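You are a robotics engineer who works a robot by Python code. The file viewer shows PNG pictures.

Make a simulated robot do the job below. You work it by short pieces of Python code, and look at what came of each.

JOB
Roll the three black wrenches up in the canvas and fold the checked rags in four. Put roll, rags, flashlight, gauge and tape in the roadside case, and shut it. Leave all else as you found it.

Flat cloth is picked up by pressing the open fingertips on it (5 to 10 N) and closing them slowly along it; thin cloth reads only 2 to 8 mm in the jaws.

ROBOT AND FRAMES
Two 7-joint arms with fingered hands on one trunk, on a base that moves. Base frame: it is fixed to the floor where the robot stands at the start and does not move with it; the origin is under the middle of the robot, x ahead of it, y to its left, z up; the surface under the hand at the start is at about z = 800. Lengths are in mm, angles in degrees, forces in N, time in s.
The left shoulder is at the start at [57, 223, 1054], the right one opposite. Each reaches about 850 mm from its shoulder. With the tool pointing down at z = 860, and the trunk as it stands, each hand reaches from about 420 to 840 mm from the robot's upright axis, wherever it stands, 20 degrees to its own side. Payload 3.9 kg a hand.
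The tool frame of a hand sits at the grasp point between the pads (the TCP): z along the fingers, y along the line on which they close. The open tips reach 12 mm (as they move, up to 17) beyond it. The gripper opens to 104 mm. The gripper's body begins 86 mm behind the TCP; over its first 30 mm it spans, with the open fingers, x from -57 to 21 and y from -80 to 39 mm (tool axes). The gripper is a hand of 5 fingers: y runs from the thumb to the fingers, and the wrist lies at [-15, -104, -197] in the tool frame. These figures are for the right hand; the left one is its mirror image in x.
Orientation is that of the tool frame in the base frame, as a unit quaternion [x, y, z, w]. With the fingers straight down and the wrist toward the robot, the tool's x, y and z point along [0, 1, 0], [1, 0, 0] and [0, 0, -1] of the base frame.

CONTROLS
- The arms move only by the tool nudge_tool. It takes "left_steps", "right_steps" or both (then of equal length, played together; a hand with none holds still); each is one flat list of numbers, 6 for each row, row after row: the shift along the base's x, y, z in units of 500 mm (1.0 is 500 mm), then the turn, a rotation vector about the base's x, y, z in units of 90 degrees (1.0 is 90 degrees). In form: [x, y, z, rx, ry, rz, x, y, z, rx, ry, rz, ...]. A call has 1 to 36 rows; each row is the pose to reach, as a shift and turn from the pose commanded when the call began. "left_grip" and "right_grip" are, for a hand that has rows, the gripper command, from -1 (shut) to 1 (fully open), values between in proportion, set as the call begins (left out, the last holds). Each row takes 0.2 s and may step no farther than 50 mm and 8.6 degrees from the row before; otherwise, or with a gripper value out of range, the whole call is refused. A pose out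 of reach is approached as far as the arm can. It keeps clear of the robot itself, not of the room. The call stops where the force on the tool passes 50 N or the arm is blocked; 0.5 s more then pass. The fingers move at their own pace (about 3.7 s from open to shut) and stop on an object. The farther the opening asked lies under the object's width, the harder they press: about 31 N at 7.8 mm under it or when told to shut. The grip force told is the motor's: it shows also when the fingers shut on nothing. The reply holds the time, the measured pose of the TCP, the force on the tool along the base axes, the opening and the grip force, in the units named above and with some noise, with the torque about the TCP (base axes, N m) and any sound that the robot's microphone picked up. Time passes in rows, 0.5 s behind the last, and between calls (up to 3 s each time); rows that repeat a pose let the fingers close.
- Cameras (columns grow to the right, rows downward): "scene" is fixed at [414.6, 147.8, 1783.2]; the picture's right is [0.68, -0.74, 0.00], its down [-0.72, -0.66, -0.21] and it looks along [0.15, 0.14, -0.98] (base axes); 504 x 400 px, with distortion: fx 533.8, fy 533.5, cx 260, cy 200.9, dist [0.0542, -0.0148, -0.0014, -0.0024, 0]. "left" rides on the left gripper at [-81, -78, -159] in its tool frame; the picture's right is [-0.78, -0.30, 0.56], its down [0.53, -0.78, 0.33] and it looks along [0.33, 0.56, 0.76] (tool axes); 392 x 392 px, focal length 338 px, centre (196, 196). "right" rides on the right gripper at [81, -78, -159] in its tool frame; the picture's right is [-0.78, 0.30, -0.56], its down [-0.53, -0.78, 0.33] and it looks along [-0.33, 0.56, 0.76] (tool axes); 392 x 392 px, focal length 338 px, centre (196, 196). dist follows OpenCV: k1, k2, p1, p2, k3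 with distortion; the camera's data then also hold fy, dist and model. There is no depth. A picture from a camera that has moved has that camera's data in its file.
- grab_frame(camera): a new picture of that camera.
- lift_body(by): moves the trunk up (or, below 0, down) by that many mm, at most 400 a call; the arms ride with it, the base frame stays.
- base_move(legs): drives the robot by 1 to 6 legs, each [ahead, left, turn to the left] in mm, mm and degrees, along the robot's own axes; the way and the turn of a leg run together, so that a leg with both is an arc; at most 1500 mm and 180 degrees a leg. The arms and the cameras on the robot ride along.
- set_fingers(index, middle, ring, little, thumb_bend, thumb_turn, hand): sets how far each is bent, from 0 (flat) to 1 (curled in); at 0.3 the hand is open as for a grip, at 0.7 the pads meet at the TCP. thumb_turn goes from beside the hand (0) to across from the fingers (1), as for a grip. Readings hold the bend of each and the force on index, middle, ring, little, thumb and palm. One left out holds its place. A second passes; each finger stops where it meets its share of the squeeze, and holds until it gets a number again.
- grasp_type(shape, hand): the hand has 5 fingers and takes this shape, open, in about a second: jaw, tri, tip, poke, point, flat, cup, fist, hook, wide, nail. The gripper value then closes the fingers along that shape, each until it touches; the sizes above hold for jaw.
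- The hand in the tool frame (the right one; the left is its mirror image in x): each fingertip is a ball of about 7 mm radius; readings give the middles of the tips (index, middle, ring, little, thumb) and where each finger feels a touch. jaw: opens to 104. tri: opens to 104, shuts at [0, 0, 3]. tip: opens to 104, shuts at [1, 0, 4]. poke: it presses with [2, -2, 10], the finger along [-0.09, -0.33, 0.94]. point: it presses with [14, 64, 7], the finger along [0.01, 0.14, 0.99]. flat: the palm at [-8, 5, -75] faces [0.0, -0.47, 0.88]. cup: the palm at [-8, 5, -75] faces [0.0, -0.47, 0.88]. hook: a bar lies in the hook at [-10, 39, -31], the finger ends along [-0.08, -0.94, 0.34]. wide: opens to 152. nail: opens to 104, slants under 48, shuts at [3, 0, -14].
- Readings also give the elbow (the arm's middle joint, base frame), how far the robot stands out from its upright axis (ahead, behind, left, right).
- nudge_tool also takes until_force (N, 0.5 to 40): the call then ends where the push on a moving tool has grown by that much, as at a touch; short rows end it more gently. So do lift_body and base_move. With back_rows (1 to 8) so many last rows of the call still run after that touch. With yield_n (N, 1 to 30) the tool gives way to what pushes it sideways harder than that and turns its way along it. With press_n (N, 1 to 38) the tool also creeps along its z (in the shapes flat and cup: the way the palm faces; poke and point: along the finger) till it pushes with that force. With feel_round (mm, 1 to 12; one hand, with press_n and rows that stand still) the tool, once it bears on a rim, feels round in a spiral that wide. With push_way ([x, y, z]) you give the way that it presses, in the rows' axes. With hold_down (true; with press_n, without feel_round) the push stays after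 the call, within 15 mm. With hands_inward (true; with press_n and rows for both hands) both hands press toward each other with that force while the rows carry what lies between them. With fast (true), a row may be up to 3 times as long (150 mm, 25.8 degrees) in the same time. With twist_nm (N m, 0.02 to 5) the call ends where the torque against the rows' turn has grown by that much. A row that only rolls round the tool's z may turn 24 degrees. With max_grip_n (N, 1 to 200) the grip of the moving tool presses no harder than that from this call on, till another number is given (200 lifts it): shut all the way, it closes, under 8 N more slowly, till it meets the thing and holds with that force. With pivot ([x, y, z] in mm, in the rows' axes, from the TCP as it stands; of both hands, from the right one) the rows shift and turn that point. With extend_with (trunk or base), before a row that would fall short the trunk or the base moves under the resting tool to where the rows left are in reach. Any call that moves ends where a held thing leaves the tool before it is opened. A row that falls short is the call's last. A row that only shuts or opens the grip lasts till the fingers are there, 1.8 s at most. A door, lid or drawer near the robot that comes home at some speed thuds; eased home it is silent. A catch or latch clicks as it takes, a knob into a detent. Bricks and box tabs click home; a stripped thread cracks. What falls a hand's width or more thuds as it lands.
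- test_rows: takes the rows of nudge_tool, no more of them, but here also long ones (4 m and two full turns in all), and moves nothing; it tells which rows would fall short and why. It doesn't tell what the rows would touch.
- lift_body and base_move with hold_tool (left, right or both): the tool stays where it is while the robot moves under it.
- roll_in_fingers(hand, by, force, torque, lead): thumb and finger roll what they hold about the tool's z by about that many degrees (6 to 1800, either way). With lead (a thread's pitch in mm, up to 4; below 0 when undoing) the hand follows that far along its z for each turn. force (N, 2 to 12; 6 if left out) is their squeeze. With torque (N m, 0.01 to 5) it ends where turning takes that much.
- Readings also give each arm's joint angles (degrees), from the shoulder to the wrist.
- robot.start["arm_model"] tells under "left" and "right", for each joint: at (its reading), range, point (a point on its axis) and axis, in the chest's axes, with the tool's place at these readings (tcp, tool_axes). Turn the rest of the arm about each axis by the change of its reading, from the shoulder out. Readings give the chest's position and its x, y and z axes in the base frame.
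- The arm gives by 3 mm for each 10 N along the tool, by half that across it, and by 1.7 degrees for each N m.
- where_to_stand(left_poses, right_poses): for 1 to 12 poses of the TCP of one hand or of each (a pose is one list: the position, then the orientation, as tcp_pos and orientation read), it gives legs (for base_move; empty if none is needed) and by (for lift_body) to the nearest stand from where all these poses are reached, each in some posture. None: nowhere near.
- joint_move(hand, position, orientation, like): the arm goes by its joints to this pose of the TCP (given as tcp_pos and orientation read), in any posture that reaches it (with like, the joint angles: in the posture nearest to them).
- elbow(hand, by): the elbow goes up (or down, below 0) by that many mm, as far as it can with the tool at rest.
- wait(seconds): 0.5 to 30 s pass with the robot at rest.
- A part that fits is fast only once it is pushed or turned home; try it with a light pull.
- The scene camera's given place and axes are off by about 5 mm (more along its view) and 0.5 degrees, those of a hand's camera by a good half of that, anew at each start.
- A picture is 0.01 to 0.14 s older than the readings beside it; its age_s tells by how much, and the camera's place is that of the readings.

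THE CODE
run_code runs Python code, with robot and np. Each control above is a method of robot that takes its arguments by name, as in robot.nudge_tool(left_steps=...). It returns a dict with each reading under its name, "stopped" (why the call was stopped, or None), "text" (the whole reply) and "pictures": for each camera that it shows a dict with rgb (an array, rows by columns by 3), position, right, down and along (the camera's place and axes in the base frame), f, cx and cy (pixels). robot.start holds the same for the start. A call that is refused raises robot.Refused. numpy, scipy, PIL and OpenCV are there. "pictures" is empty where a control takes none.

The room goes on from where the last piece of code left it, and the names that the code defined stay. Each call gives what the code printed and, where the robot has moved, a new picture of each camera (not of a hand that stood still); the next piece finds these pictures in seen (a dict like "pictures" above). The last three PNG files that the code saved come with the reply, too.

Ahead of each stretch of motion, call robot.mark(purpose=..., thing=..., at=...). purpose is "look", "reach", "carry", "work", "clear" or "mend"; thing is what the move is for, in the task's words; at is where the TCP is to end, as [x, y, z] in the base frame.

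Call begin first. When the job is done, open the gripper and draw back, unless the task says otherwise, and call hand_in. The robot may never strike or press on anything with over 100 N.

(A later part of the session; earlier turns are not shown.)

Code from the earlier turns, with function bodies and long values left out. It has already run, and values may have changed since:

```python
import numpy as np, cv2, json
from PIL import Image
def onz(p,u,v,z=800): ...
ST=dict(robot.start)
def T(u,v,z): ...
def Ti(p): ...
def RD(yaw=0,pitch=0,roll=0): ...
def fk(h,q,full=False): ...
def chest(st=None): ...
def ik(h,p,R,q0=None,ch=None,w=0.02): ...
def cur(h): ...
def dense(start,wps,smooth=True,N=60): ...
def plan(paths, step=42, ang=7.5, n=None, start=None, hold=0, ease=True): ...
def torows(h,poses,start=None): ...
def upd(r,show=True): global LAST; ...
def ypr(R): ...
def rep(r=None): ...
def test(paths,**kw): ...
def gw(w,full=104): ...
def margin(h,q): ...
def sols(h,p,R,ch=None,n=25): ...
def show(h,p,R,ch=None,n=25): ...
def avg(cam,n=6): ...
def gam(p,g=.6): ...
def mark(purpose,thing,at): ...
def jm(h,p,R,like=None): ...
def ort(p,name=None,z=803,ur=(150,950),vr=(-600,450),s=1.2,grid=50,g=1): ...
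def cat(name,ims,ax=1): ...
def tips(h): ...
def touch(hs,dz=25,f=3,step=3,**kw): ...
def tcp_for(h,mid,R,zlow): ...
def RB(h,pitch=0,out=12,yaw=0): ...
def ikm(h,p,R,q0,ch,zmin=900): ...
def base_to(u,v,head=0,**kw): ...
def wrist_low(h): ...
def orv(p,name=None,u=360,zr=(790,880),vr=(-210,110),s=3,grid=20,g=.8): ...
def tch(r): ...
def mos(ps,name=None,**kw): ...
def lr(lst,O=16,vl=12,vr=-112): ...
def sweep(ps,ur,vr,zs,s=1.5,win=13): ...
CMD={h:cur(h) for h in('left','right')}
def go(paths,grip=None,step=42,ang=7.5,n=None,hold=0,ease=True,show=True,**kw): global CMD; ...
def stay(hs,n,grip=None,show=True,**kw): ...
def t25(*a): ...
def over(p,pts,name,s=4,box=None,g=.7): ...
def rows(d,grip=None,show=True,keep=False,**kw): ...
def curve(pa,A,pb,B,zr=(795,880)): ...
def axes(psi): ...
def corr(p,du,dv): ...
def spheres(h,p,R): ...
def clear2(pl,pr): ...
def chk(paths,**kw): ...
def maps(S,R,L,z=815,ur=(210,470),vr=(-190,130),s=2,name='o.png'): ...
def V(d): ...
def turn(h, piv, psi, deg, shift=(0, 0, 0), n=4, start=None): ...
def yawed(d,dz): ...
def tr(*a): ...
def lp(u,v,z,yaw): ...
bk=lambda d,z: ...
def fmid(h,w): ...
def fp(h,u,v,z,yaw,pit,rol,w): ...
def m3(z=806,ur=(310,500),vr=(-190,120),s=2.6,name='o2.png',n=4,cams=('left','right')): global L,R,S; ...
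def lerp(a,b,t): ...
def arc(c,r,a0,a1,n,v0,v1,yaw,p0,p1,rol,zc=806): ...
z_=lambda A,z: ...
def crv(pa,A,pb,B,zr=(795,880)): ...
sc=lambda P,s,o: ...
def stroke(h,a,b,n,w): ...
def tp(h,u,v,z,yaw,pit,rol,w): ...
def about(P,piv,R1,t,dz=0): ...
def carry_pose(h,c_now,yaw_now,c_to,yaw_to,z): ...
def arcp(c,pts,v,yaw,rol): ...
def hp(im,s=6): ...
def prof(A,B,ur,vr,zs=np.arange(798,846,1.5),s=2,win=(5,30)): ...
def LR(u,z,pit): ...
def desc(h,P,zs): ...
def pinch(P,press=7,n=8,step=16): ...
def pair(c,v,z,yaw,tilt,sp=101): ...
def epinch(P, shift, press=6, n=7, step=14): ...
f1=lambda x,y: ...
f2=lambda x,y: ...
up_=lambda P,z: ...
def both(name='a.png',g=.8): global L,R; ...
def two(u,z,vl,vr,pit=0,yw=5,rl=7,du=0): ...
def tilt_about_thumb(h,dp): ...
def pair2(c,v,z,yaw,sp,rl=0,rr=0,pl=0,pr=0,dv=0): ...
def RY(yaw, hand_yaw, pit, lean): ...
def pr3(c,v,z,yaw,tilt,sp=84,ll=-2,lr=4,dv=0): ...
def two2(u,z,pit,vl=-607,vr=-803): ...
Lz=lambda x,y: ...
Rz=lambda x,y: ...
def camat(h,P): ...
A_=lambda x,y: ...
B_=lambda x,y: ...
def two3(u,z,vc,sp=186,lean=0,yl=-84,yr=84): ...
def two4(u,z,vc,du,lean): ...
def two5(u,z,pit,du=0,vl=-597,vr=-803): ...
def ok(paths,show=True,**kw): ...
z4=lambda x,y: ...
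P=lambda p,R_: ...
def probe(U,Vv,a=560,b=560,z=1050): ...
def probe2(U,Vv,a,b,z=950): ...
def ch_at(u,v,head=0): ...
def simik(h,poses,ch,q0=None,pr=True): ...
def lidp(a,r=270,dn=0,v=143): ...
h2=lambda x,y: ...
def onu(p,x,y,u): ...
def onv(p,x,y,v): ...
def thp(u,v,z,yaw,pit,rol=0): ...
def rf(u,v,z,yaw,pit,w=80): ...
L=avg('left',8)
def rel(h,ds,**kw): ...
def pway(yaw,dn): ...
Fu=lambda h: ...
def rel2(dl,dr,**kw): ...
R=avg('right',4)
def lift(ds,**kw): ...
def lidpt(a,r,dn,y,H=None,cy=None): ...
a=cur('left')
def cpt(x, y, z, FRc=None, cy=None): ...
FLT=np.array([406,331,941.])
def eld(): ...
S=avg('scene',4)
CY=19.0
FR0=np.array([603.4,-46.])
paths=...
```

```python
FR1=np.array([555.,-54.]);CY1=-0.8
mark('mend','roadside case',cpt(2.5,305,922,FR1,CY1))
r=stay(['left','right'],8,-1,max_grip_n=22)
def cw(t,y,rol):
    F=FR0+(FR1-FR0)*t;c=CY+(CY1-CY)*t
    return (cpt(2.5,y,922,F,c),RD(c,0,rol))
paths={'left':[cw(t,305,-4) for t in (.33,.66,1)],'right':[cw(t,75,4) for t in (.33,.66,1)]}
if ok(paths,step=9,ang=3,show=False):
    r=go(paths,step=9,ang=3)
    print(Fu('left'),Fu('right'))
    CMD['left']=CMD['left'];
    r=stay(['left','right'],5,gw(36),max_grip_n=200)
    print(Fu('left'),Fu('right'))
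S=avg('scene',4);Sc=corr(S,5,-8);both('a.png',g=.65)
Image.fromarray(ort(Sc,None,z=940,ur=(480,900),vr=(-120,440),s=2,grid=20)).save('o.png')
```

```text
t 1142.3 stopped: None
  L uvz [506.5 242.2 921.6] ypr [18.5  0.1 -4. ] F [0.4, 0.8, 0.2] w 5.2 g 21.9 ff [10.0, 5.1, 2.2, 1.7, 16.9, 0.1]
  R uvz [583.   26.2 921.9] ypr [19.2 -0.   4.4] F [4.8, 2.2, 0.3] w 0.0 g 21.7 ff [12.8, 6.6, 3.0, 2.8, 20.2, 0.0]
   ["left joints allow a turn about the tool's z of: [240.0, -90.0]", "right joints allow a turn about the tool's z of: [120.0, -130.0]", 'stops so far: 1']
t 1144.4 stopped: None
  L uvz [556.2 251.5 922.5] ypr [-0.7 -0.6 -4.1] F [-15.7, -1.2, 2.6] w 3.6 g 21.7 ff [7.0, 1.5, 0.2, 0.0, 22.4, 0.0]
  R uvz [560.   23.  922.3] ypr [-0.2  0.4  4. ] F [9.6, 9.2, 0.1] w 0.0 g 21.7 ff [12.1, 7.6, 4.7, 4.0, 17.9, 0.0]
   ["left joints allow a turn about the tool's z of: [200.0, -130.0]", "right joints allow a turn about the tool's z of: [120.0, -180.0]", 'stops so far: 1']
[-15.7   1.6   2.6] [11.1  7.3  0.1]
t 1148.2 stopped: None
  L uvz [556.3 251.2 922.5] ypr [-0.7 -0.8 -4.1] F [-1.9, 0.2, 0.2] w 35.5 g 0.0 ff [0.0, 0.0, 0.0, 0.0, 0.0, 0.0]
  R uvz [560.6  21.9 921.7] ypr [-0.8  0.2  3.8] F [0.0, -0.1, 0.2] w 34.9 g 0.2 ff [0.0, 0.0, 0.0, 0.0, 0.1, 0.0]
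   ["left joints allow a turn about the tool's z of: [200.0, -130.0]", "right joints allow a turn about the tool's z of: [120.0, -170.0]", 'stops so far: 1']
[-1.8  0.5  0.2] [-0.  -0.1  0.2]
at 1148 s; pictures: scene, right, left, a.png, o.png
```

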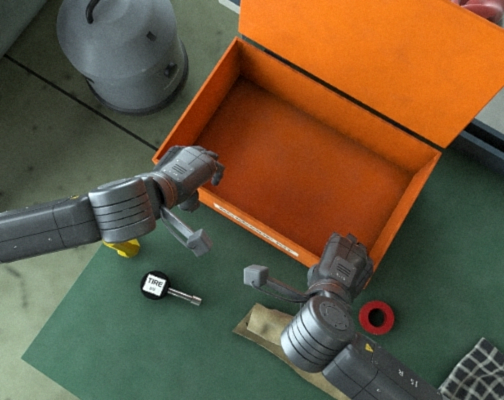

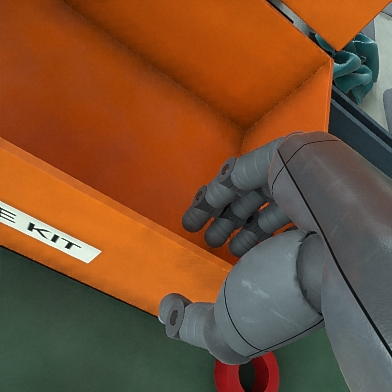

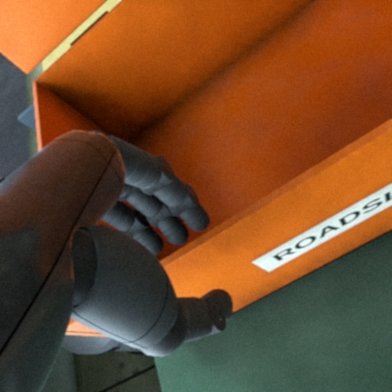

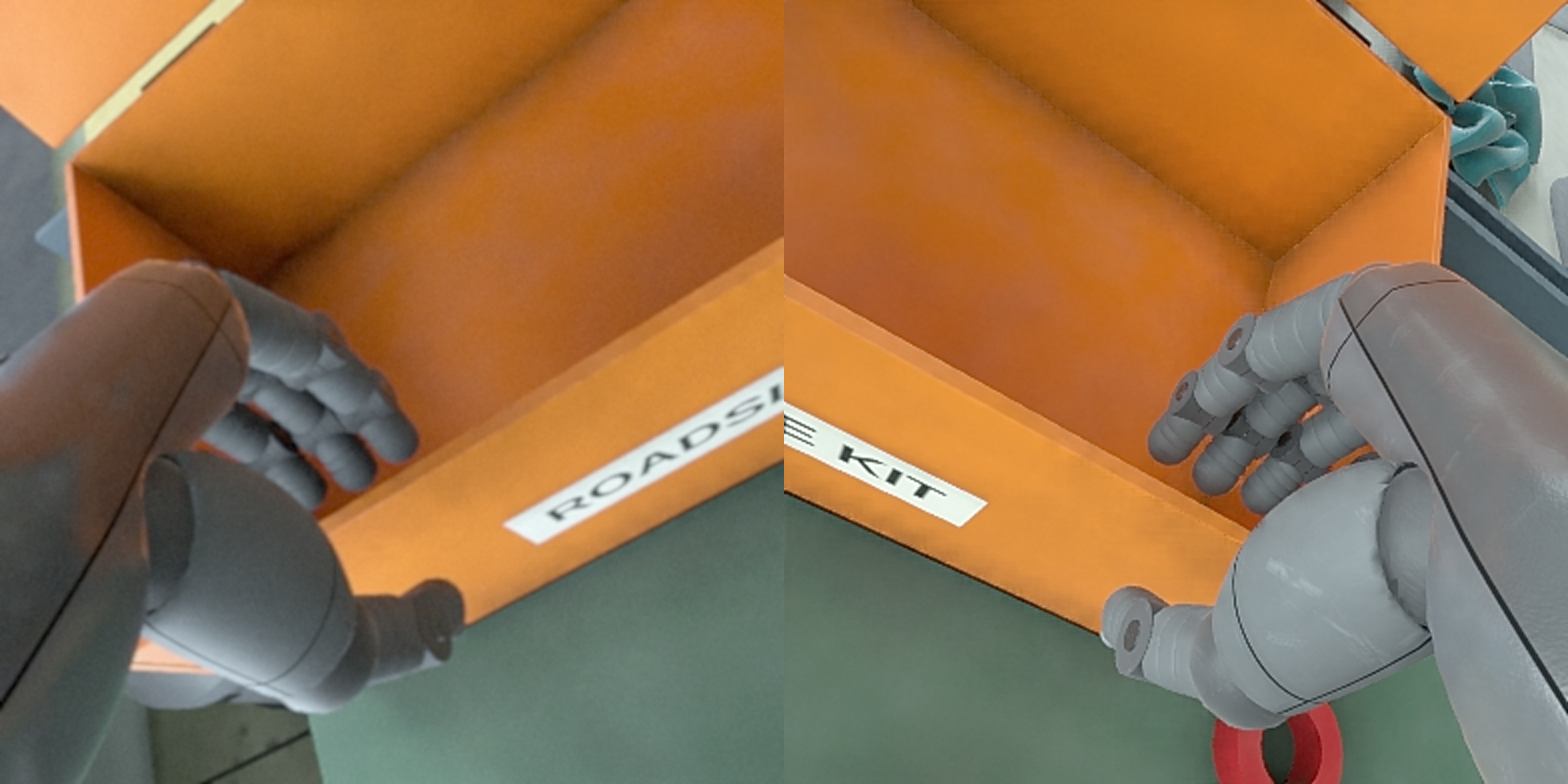

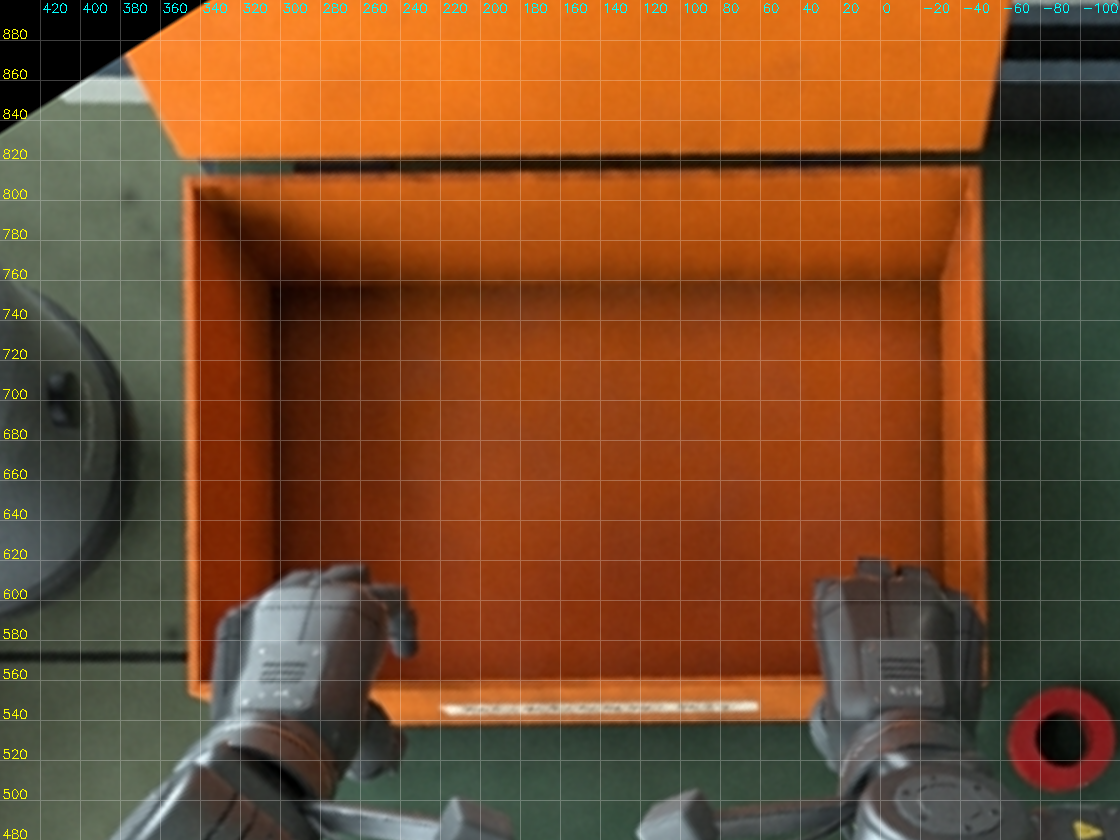

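```python
a,b=cur('left'),cur('right')
paths={'left':[(a[0]+[0,0,42],a[1]),(T(490,170,985),RD(0,0,-6)),(T(436,44,890),RD(2,0,-8))],'right':[(b[0]+[0,0,42],b[1]),(T(500,-50,985),RD(1,0,6)),(T(452,-137,890),RD(3,0,8))]}
good=ok(paths);pl=plan(paths)
_=simik('left',pl['left'][::2]+pl['left'][-1:],chest());_=simik('right',pl['right'][::3]+pl['right'][-1:],chest())
```

```text
min clear [ 15 159] 9 rows: every row is in reach
[556. 251. 947.] q [ 58.  62. -52. 115.  55. -74.  48.] err 0.0 0.0 elbow [ 237.  484. 1084.] wrist [ 455.  282. 1144.] d 372
[517. 207. 982.] q [ 61.  61. -51. 126.  56. -83.  58.] err 0.0 0.0 elbow [ 249.  479. 1089.] wrist [ 413.  241. 1178.] d 323
[474. 140. 979.] q [ 62.  52. -54. 135.  50. -94.  72.] err 0.0 0.0 elbow [ 285.  448. 1069.] wrist [ 369.  176. 1173.] d 277
[446.  79. 933.] q [  58.   41.  -63.  138.   36. -100.   82.] err 0.0 0.0 elbow [ 311.  402. 1028.] wrist [ 340.  117. 1127.] d 265
[436.  44. 890.] q [  53.   35.  -70.  135.   26. -100.   86.] err 0.0 0.0 elbow [314. 373. 997.] wrist [ 330.   83. 1083.] d 279
[436.  44. 890.] q [  53.   35.  -70.  135.   26. -100.   86.] err 0.0 0.0 elbow [314. 373. 997.] wrist [ 330.   83. 1083.] d 279
[561.  22. 946.] q [ 83.  13. -84. 100.  44. -89.  86.] err 0.0 0.0 elbow [ 409. -303. 1115.] wrist [ 455.   -5. 1141.] d 438
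[502. -46. 985.] q [ 84.  28. -79. 120.  50. -94.  88.] err 0.0 0.0 elbow [ 386. -382. 1128.] wrist [ 398.  -83. 1180.] d 348
[ 460. -116.  933.] q [ 76.  44. -82. 134.  43. -86.  88.] err 0.0 0.0 elbow [ 329. -461. 1102.] wrist [ 358. -160. 1127.] d 284
[ 452. -137.  890.] q [ 71.  50. -86. 135.  35. -79.  87.] err 0.0 0.0 elbow [ 300. -484. 1085.] wrist [ 350. -185. 1083.] d 280
at 1148 s; pictures: scene
```

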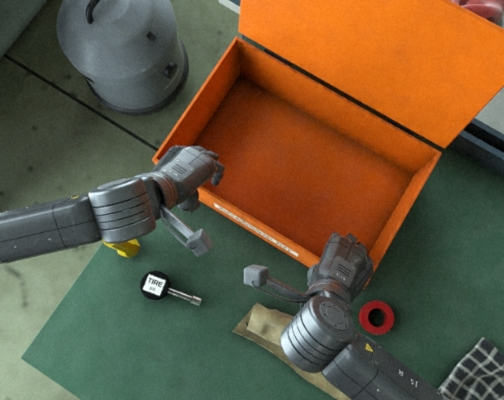

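```python
mark('reach','canvas roll',T(436,44,815))
r=go(paths,grip={'left':gw(56),'right':gw(56)});eld()
m3(z=815,ur=(370,520),vr=(-220,120),s=3,cams=('left','right','scene'))
both('a.png')
```

```text
t 1151.1 stopped: None
  L uvz [440.2  43.6 889.9] ypr [ 2.1  0.6 -8.1] F [-1.8, 0.1, 0.3] w 54.4 g 0.0 ff [0.0, 0.1, 0.0, 0.1, 0.1, 0.0]
  R uvz [ 449.  -138.8  890.4] ypr [ 2.8 -0.3  8. ] F [0.4, 0.1, 0.6] w 55.4 g 0.1 ff [0.0, 0.0, 0.0, 0.1, 0.0, 0.0]
   ["left joints allow a turn about the tool's z of: [260.0, -70.0]", "right joints allow a turn about the tool's z of: [90.0, -250.0]", 'stops so far: 1']
left elbow [315. 373. 999.] to flashlight 116 [53.6, 35.2, -70.3, 134.7, 25.4, -99.0, 85.8]
at 1151 s; pictures: scene, right, left, o2.png, a.png
```

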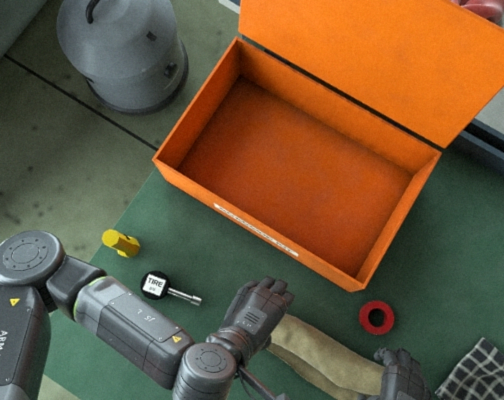

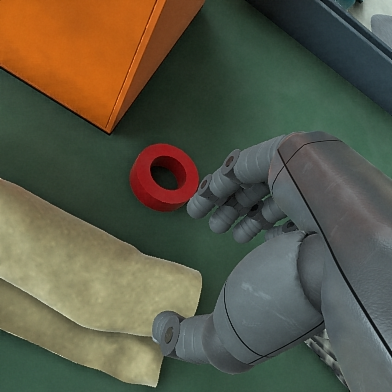

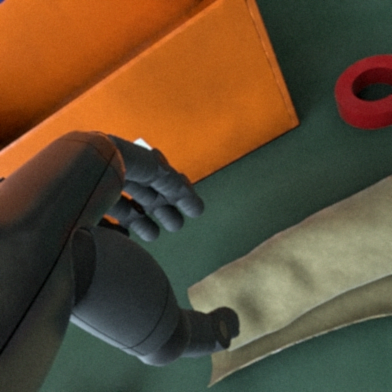

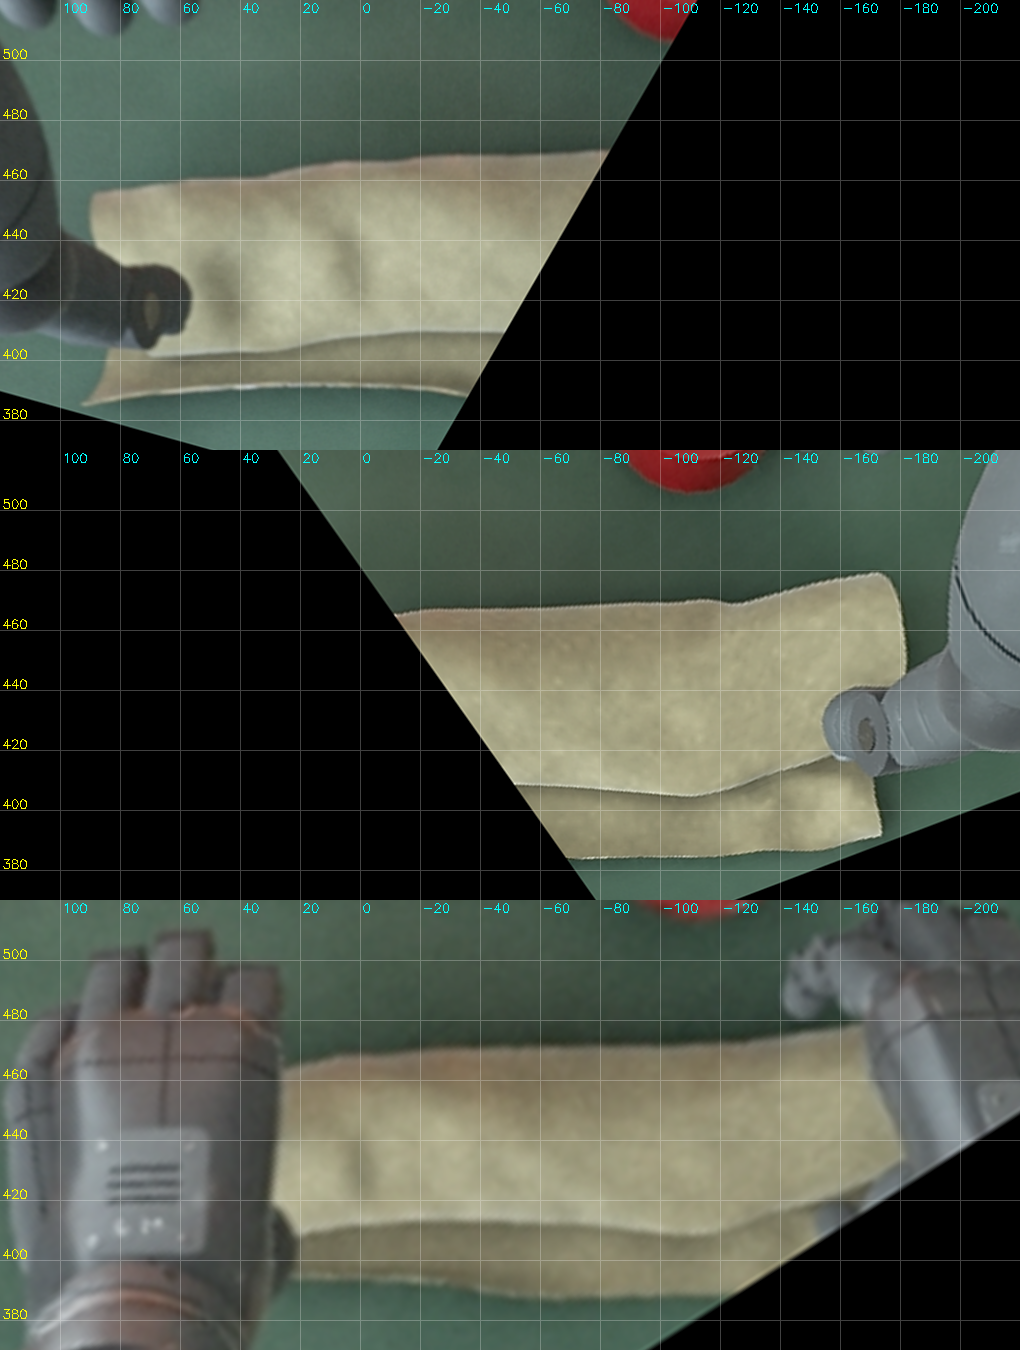

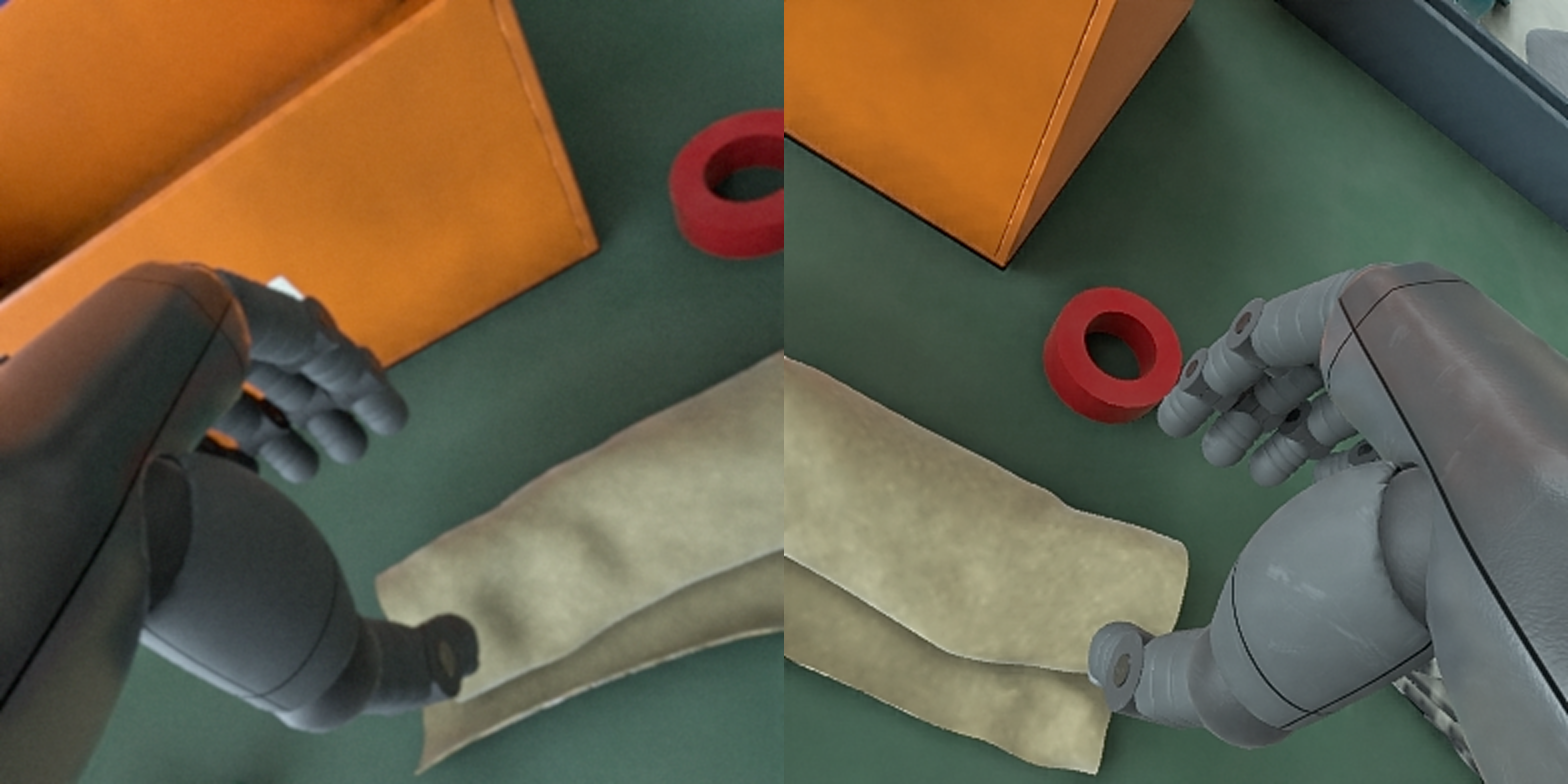

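```python
PLr=(T(432,42,815),RD(3,0,-8));PRr=(T(445,-137,815),RD(5,0,8))
paths={'left':[(T(433,42,850),PLr[1]),PLr],'right':[(T(446,-137,850),PRr[1]),PRr]}
if ok(paths,step=20):
    r=go(paths,step=20);eld()
    print(tips('left').round(1).tolist());print(tips('right').round(1).tolist())
both('a.png')
```

```text
min clear [ 14 156] 5 rows: every row is in reach
t 1152.6 stopped: None
  L uvz [432.1  41.8 814.9] ypr [ 2.9  0.  -8.2] F [-1.9, 0.0, 0.4] w 54.6 g 0.0 ff [0.0, 0.0, 0.0, 0.1, 0.0, 0.0]
  R uvz [ 444.2 -136.6  815.2] ypr [4.9 0.1 8.4] F [0.4, 0.0, 0.4] w 55.4 g 0.1 ff [0.0, 0.0, 0.0, 0.1, 0.0, 0.0]
   ["left joints allow a turn about the tool's z of: [80.0, -30.0]", "right joints allow a turn about the tool's z of: [90.0, -50.0]", 'stops so far: 1']
left elbow [287. 379. 972.] to flashlight 132 [46.4, 36.3, -77.5, 129.3, 14.4, -90.1, 88.4]
[[467.9, 37.9, 811.7], [466.6, 53.9, 809.6], [466.5, 71.2, 811.1], [468.5, 86.7, 821.2], [395.9, 38.6, 812.1]]
[[478.4, -127.0, 812.2], [480.0, -143.5, 809.1], [481.7, -160.6, 811.7], [485.9, -175.3, 821.5], [408.3, -139.5, 812.1]]
at 1153 s; pictures: scene, right, left, a.png
```

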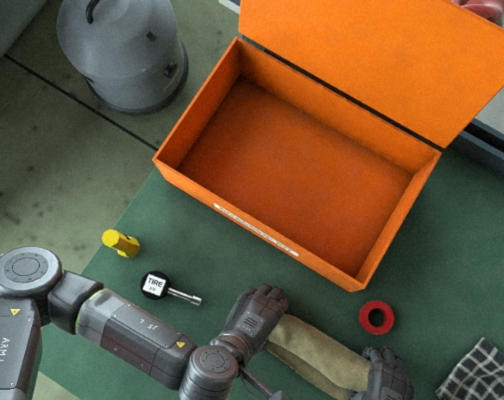

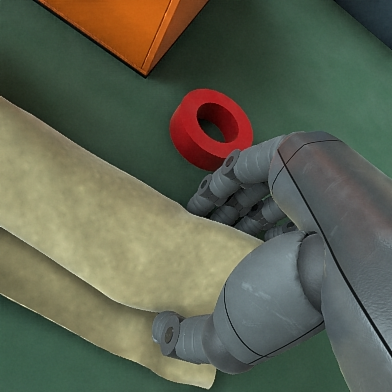

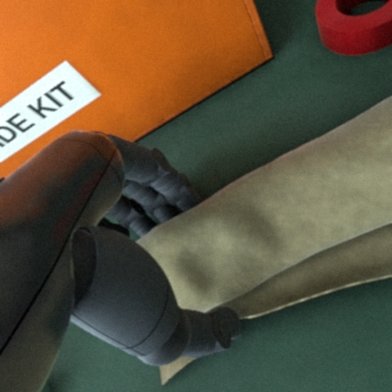

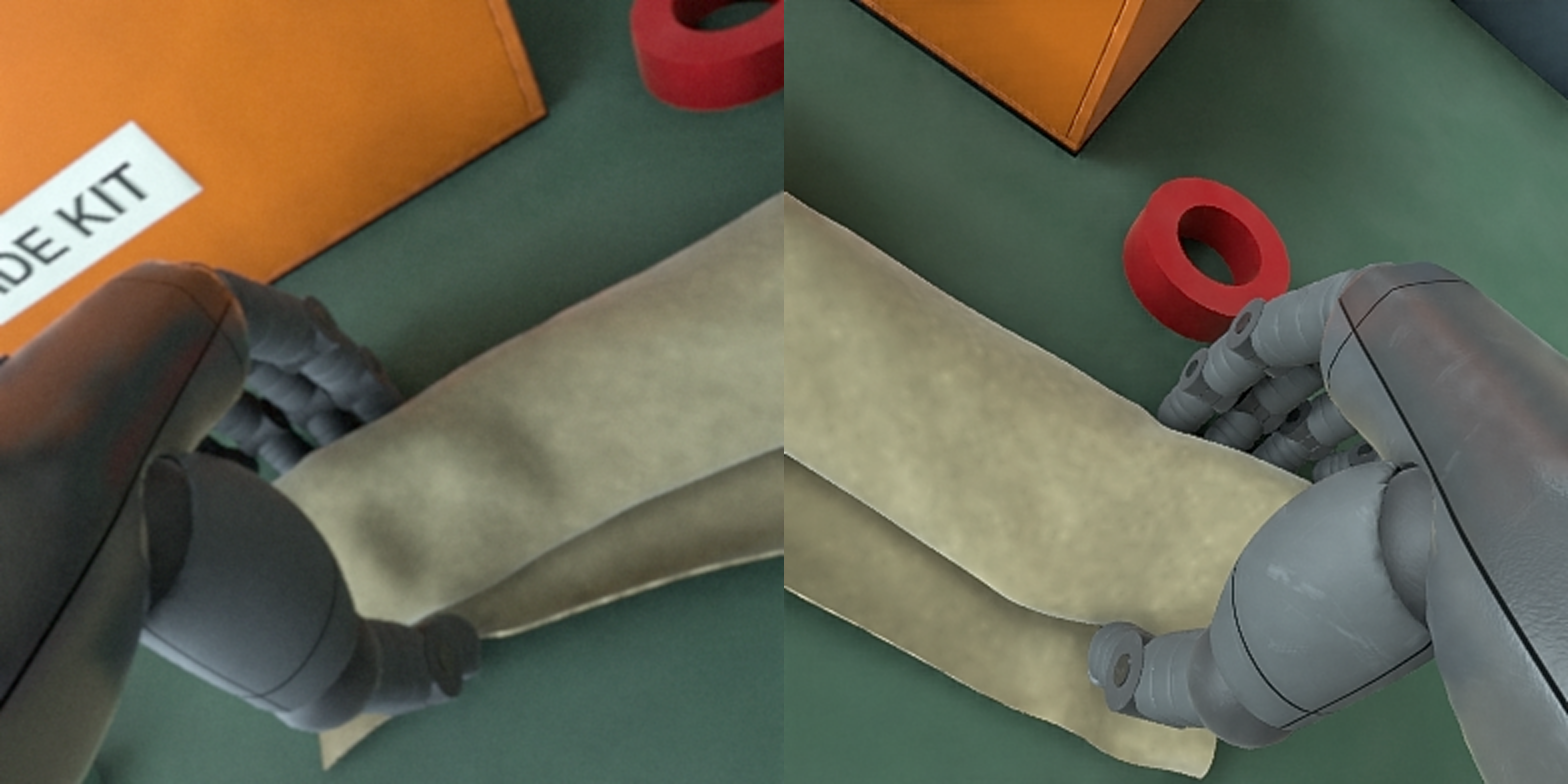

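```python
a,b=cur('left'),cur('right');Z0={h:Fu(h) for h in ('left','right')}
r=rows({'left':[up_(a,-1)]*11,'right':[up_(b,-1)]*11},grip={'left':-1,'right':-1},max_grip_n=200)
print(ST['left_fingertips'],ST['right_fingertips'])
mark('carry','canvas roll',T(742,218,836))
a,b=cur('left'),cur('right')
r=go({'left':[up_(a,50)],'right':[up_(b,50)]},step=14,hold=2)
print(Fu('left')-Z0['left'],Fu('right')-Z0['right'],ST['left_mean force'],ST['right_mean force']);eld()
both('a.png')
```

```text
t 1155.3 stopped: None
  L uvz [432.5  41.9 816.1] ypr [ 3.1 -0.  -7.9] F [-1.7, 0.5, 4.9] w 4.8 g 28.4 ff [0.0, 0.0, 0.0, 0.0, 8.4, 0.0]
  R uvz [ 444.6 -136.7  814.5] ypr [4.9 0.2 8.2] F [0.8, -0.7, 2.4] w 8.8 g 31.1 ff [0.2, 0.1, 0.1, 0.0, 0.8, 0.1]
   ["left joints allow a turn about the tool's z of: [80.0, -30.0]", "right joints allow a turn about the tool's z of: [90.0, -50.0]", 'stops so far: 1']
[[-5.5, 2.7, 3.9], [11.8, 4.2, 4.7], [28.1, 11.2, 1.5], [43.5, 1.4, -12.1], [0.1, -22.6, 4.1]] [[7.4, 11.8, 4.7], [-11.2, 11.0, 3.6], [-28.0, 9.8, 1.6], [-43.5, 6.7, -12.5], [1.1, -16.6, 3.0]]
t 1157.4 stopped: None
  L uvz [433.2  42.4 864.2] ypr [ 3.3 -0.1 -7.8] F [-1.0, 0.8, -2.0] w 0.0 g 31.2 ff [0.0, 0.1, 0.0, 0.1, 0.0, 0.0]
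  R uvz [ 444.3 -136.6  864. ] ypr [ 5.1 -0.   8.2] F [-1.0, -0.9, -2.5] w 2.3 g 31.2 ff [0.2, 0.2, 0.0, 0.1, 0.8, 0.1]
   ["left joints allow a turn about the tool's z of: [260.0, -20.0]", "right joints allow a turn about the tool's z of: [90.0, -60.0]", 'stops so far: 1']
[ 1.1  0.7 -2.4] [-1.5 -0.6 -2.9] [-1.24, 0.97, -2.0] [-0.25, -0.86, -2.54]
left elbow [304. 372. 986.] to flashlight 118 [50.4, 34.9, -72.6, 133.6, 21.2, -98.0, 87.0]
at 1158 s; pictures: scene, right, left, a.png
```

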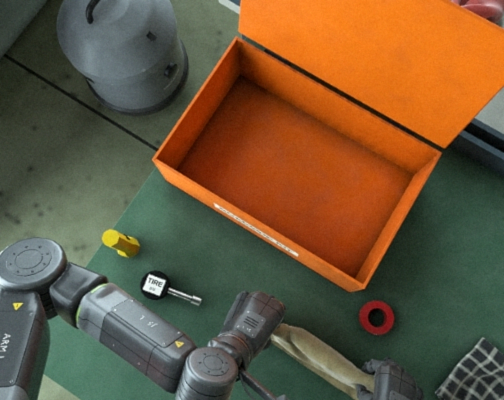

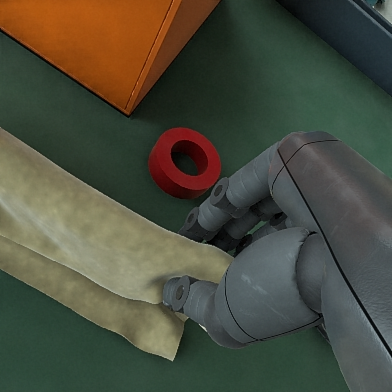

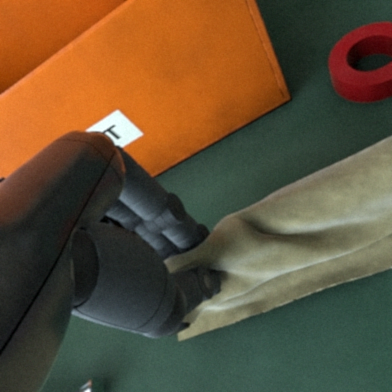

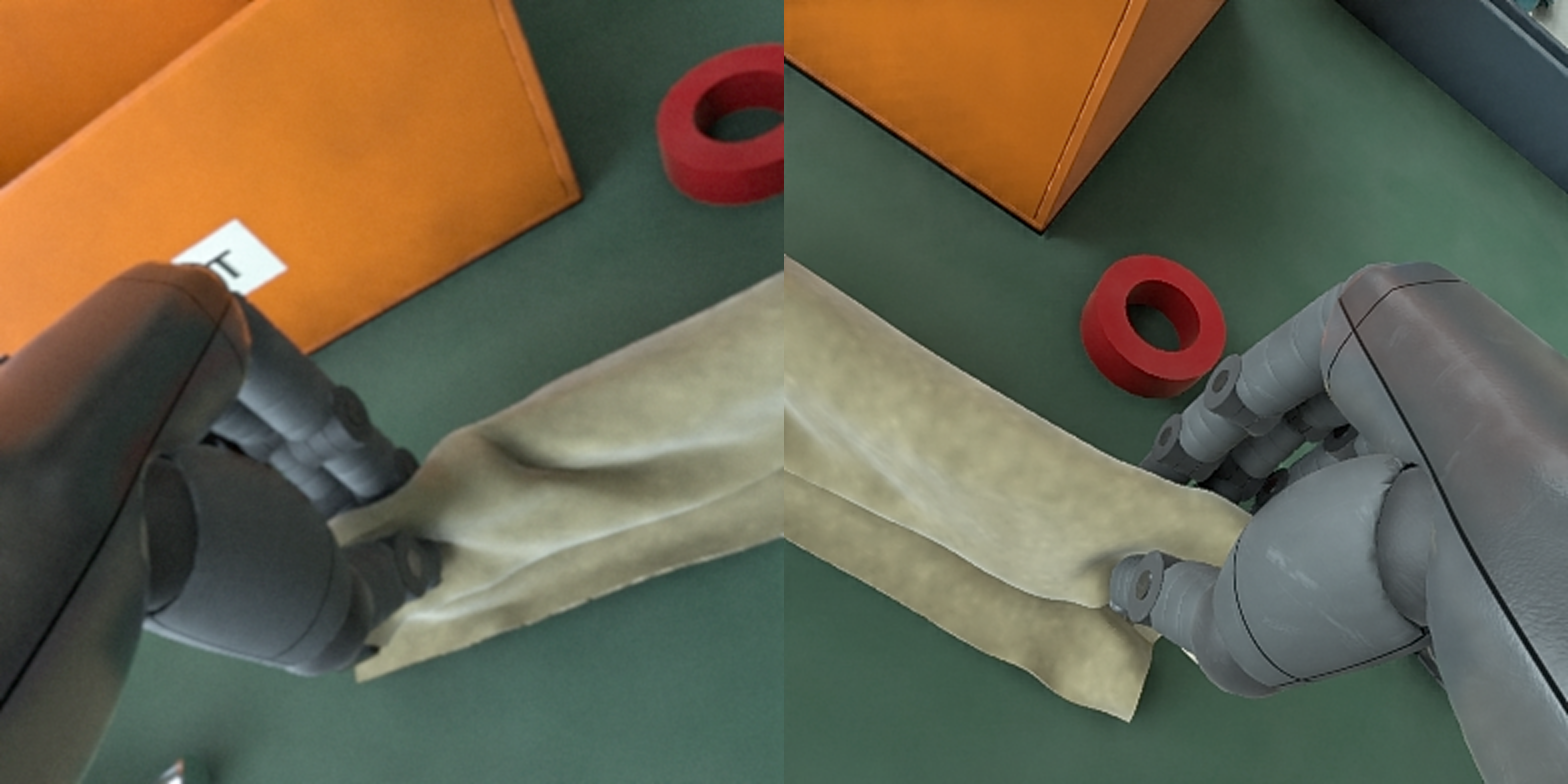

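```python
def rp(u,v,z,pit,yaw=0.7,sp=179.4):
    a=np.radians(yaw);e=np.array([-np.sin(a),np.cos(a)])*sp/2
    return (T(u+e[0],v+e[1],z),RD(yaw-.3,pit,-8)),(T(u-e[0],v-e[1],z),RD(yaw+1.5,pit,8))
def pp(W): return {'left':[w[0] for w in W],'right':[w[1] for w in W]}
W1=[rp(445,-40,930,0,3),rp(470,30,1015,0,2),rp(540,120,1035,-3)]
p1=pp(W1);print(ok(p1,step=30));pl=plan(p1,step=60,ang=10)
ql=simik('left',pl['left'],chest());qr=simik('right',pl['right'],chest(),pr=False)
ch=ch_at(148,-10)
W2=[rp(622,130,1035,-3),rp(622,130,960,-18),rp(618,130,893,-27),rp(665,130,860,-27),rp(708,130,840,-25),rp(742,130,838,0)]
print('in case');_=simik('left',[w[0] for w in W2],ch,ql[-1]);_=simik('right',[w[1] for w in W2],ch,qr[-1])
```

```text
min clear [ 14 156] 12 rows: every row is in reach
True
[436.  44. 894.] q [  53.   35.  -69.  135.   26. -101.   86.] err 0.0 0.0 elbow [315. 369. 998.] wrist [ 329.   80. 1088.] d 277
[442.  54. 943.] q [  59.   35.  -63.  137.   36. -105.   85.] err 0.0 0.0 elbow [ 329.  372. 1022.] wrist [ 336.   91. 1136.] d 269
[452.  80. 984.] q [  63.   39.  -56.  138.   45. -106.   81.] err 0.0 0.0 elbow [ 328.  392. 1048.] wrist [ 346.  119. 1177.] d 266
[ 466.  118. 1014.] q [  65.   46.  -49.  136.   53. -103.   75.] err 0.0 0.0 elbow [ 311.  422. 1069.] wrist [ 360.  157. 1207.] d 274
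[ 492.  158. 1028.] q [ 65.  52. -45. 130.  59. -98.  65.] err 0.0 0.0 elbow [ 290.  446. 1082.] wrist [ 391.  199. 1224.] d 304
[ 525.  195. 1034.] q [ 65.  55. -43. 121.  62. -93.  56.] err 0.0 0.0 elbow [ 278.  457. 1089.] wrist [ 429.  237. 1232.] d 345
[ 539.  210. 1035.] q [ 65.  55. -42. 117.  63. -92.  52.] err 0.0 0.0 elbow [ 276.  459. 1090.] wrist [ 445.  252. 1233.] d 362
in case
[ 621.  220. 1035.] q [ 65.  55. -42. 117.  63. -92.  52.] err 0.0 0.0 elbow [ 358.  469. 1090.] wrist [ 527.  262. 1233.] d 364
[621. 220. 960.] q [ 62.  50. -47. 106.  67. -93.  45.] err 0.0 0.0 elbow [ 370.  452. 1067.] wrist [ 582.  265. 1176.] d 413
[617. 220. 893.] q [ 58.  47. -51.  97.  68. -91.  40.] err 0.0 0.0 elbow [ 373.  438. 1045.] wrist [ 613.  266. 1112.] d 447
[664. 220. 860.] q [ 59.  41. -53.  83.  65. -87.  33.] err 0.0 0.0 elbow [ 397.  410. 1037.] wrist [ 660.  266. 1079.] d 499
[707. 220. 840.] q [ 61.  35. -54.  71.  62. -82.  27.] err 0.0 0.0 elbow [ 417.  383. 1036.] wrist [ 695.  266. 1059.] d 537
[741. 220. 838.] q [ 51.  41. -51.  87.  44. -62.  39.] err 0.0 0.0 elbow [ 375.  412. 1008.] wrist [ 636.  261. 1031.] d 486
[ 623.   40. 1035.] q [ 90.  14. -76. 101.  58. -92.  82.] err 0.0 0.0 elbow [ 494. -298. 1161.] wrist [ 531.   -6. 1233.] d 432
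[623.  40. 960.] q [ 83.  12. -77.  90.  65. -88.  73.] err 0.0 0.0 elbow [ 492. -289. 1120.] wrist [ 586.   -7. 1176.] d 474
[619.  40. 893.] q [ 77.  11. -78.  81.  68. -85.  67.] err 0.0 0.0 elbow [ 487. -278. 1086.] wrist [ 617.   -6. 1112.] d 505
[666.  40. 860.] q [ 76.   6. -79.  66.  67. -79.  57.] err 0.0 0.0 elbow [ 487. -252. 1078.] wrist [ 664.   -6. 1079.] d 551
[709.  40. 840.] q [ 76.   1. -79.  51.  67. -74.  48.] err 0.0 0.0 elbow [ 487. -221. 1078.] wrist [ 700.   -6. 1059.] d 586
[743.  40. 838.] q [ 72.   8. -83.  70.  38. -64.  70.] err 0.0 0.0 elbow [ 479. -261. 1054.] wrist [ 640.   -6. 1031.] d 540
at 1158 s; pictures: scene
```

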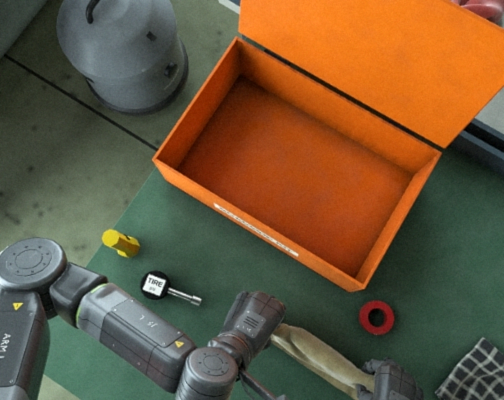

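```python
W1=[rp(445,-40,930,0,3),rp(470,30,1015,0,2),rp(540,120,1035,-3)]
r=go(pp(W1),step=28,hold=2);eld()
print(Fu('left')-Z0['left'],Fu('right')-Z0['right'],ST['left_fingertips'][4],ST['right_fingertips'][4])
both('a.png')
```

```text
t 1161.5 stopped: None
  L uvz [ 537.6  209.5 1034.2] ypr [ 0.4 -3.  -8.1] F [-0.7, 0.6, -1.9] w 0.0 g 31.8 ff [0.1, 0.1, 0.0, 0.0, 0.1, 0.0]
  R uvz [ 541.    30.3 1034.2] ypr [ 2.2 -2.6  8. ] F [-0.3, -0.6, -2.5] w 0.0 g 30.7 ff [0.3, 0.1, 0.0, 0.0, 1.0, 0.0]
   ["left joints allow a turn about the tool's z of: [200.0, -150.0]", "right joints allow a turn about the tool's z of: [120.0, -160.0]", 'stops so far: 1']
left elbow [ 274.  467. 1102.] to flashlight 249 [68.3, 56.9, -46.7, 118.3, 64.7, -89.7, 53.8]
[ 1.3  0.4 -2.3] [-0.8 -0.4 -2.9] [1.1, -12.0, 1.8] [1.4, -18.7, 4.6]
at 1162 s; pictures: scene, right, left, a.png
```

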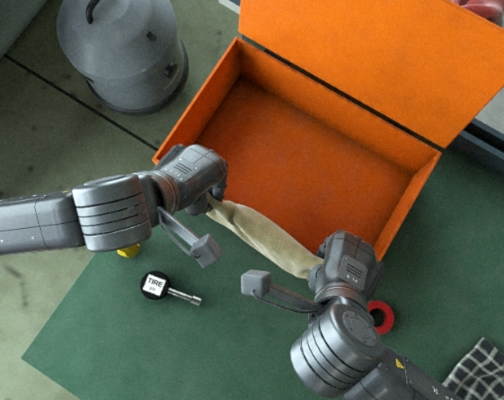

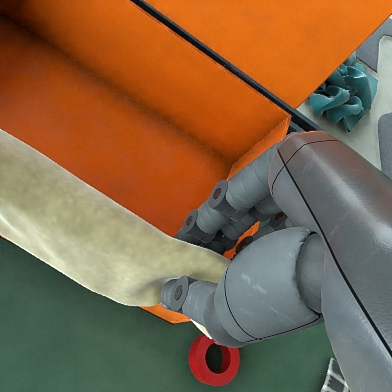

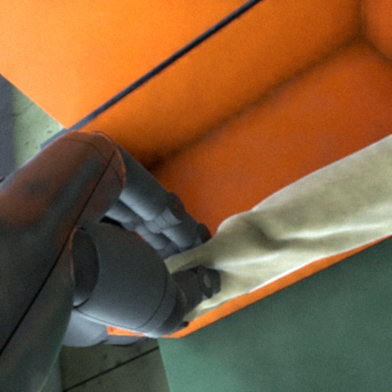

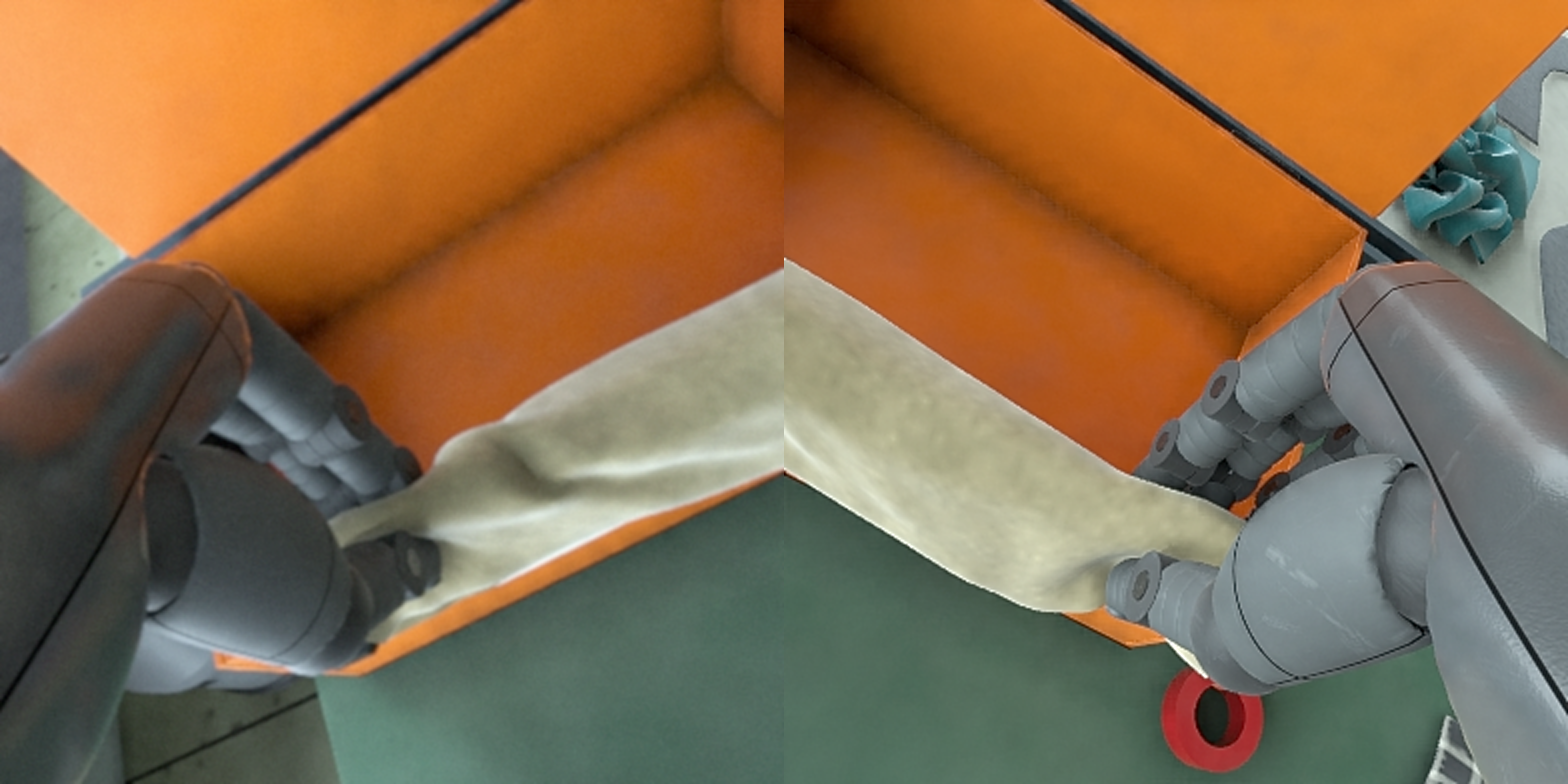

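```python
r=base_to(138,-10,0);print(r['stopped'],ST['stands out']);eld()
W2=[rp(617,130,975,-14),rp(616,130,925,-25),rp(618,130,897,-27)]
p2=pp(W2)
if ok(p2,step=24):
    _=simik('left',plan(p2,step=60)['left'],chest())
    if not r['stopped']:
        r=go(p2,step=24,hold=2);eld()
        print(Fu('left')-Z0['left'],Fu('right')-Z0['right'],ST['left_finger forces'],ST['right_finger forces']);tch(r)
both('a.png',g=.7)
```

```text
t 1163.5 stopped: None
  L uvz [ 608.1  221.  1034.2] ypr [ 0.7 -3.  -8.1] F [-1.3, 0.6, -2.1] w 0.0 g 30.5 ff [0.1, 0.0, 0.0, 0.0, 0.0, 0.0]
  R uvz [ 612.4   41.9 1034.9] ypr [ 2.  -3.   7.9] F [-0.6, -0.5, -2.4] w 0.0 g 30.6 ff [0.2, 0.1, 0.1, 0.0, 0.9, 0.0]
   ['stops so far: 1']
base [139.9 -12.3] 0.1
None [520.0, 380.0, 570.0, 340.0]
left elbow [ 343.  477. 1102.] to flashlight 227 [68.3, 56.8, -46.7, 118.3, 64.7, -89.8, 53.9]
min clear [ 15 151] 7 rows: every row is in reach
[ 612.  220. 1012.] q [ 67.  55. -48. 115.  66. -89.  52.] err 0.0 0.0 elbow [ 349.  472. 1095.] wrist [ 531.  264. 1217.] d 374
[616. 220. 979.] q [ 66.  53. -50. 109.  67. -90.  48.] err 0.0 0.0 elbow [ 357.  463. 1084.] wrist [ 559.  264. 1191.] d 399
[615. 220. 950.] q [ 65.  51. -52. 103.  69. -91.  45.] err 0.0 0.0 elbow [ 364.  454. 1075.] wrist [ 583.  265. 1167.] d 422
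[615. 220. 917.] q [ 63.  48. -54.  97.  70. -91.  42.] err 0.0 0.0 elbow [ 371.  444. 1065.] wrist [ 606.  266. 1136.] d 446
[617. 220. 897.] q [ 62.  47. -55.  95.  70. -90.  41.] err 0.0 0.0 elbow [ 372.  440. 1058.] wrist [ 613.  266. 1116.] d 455
t 1166.4 stopped: None
  L uvz [616.7 220.1 897.1] ypr [  0.5 -26.9  -8. ] F [-1.1, 0.0, -2.5] w 0.0 g 30.5 ff [0.0, 0.1, 0.0, 0.0, 0.0, 0.1]
  R uvz [618.6  40.5 897.2] ypr [  2.1 -27.    8.2] F [0.1, 0.6, -1.8] w 0.0 g 30.4 ff [0.5, 0.1, 0.0, 0.1, 1.1, 0.0]
   ["left joints allow a turn about the tool's z of: [110.0, -130.0]", "right joints allow a turn about the tool's z of: [80.0, -100.0]", 'stops so far: 1']
left elbow [ 371.  440. 1057.] to flashlight 163 [61.5, 47.1, -54.4, 95.6, 69.4, -90.1, 41.0]
[ 0.8 -0.1 -2.9] [-0.2  0.7 -2.2] [0.0, 0.1, 0.0, 0.0, 0.0, 0.1] [0.5, 0.1, 0.0, 0.1, 1.1, 0.0]
['right_touch: [[7.0, 3.6, 6.5], -, -, -, [0.8, -12.3, 3.7]]']
at 1167 s; pictures: scene, right, left, a.png
```

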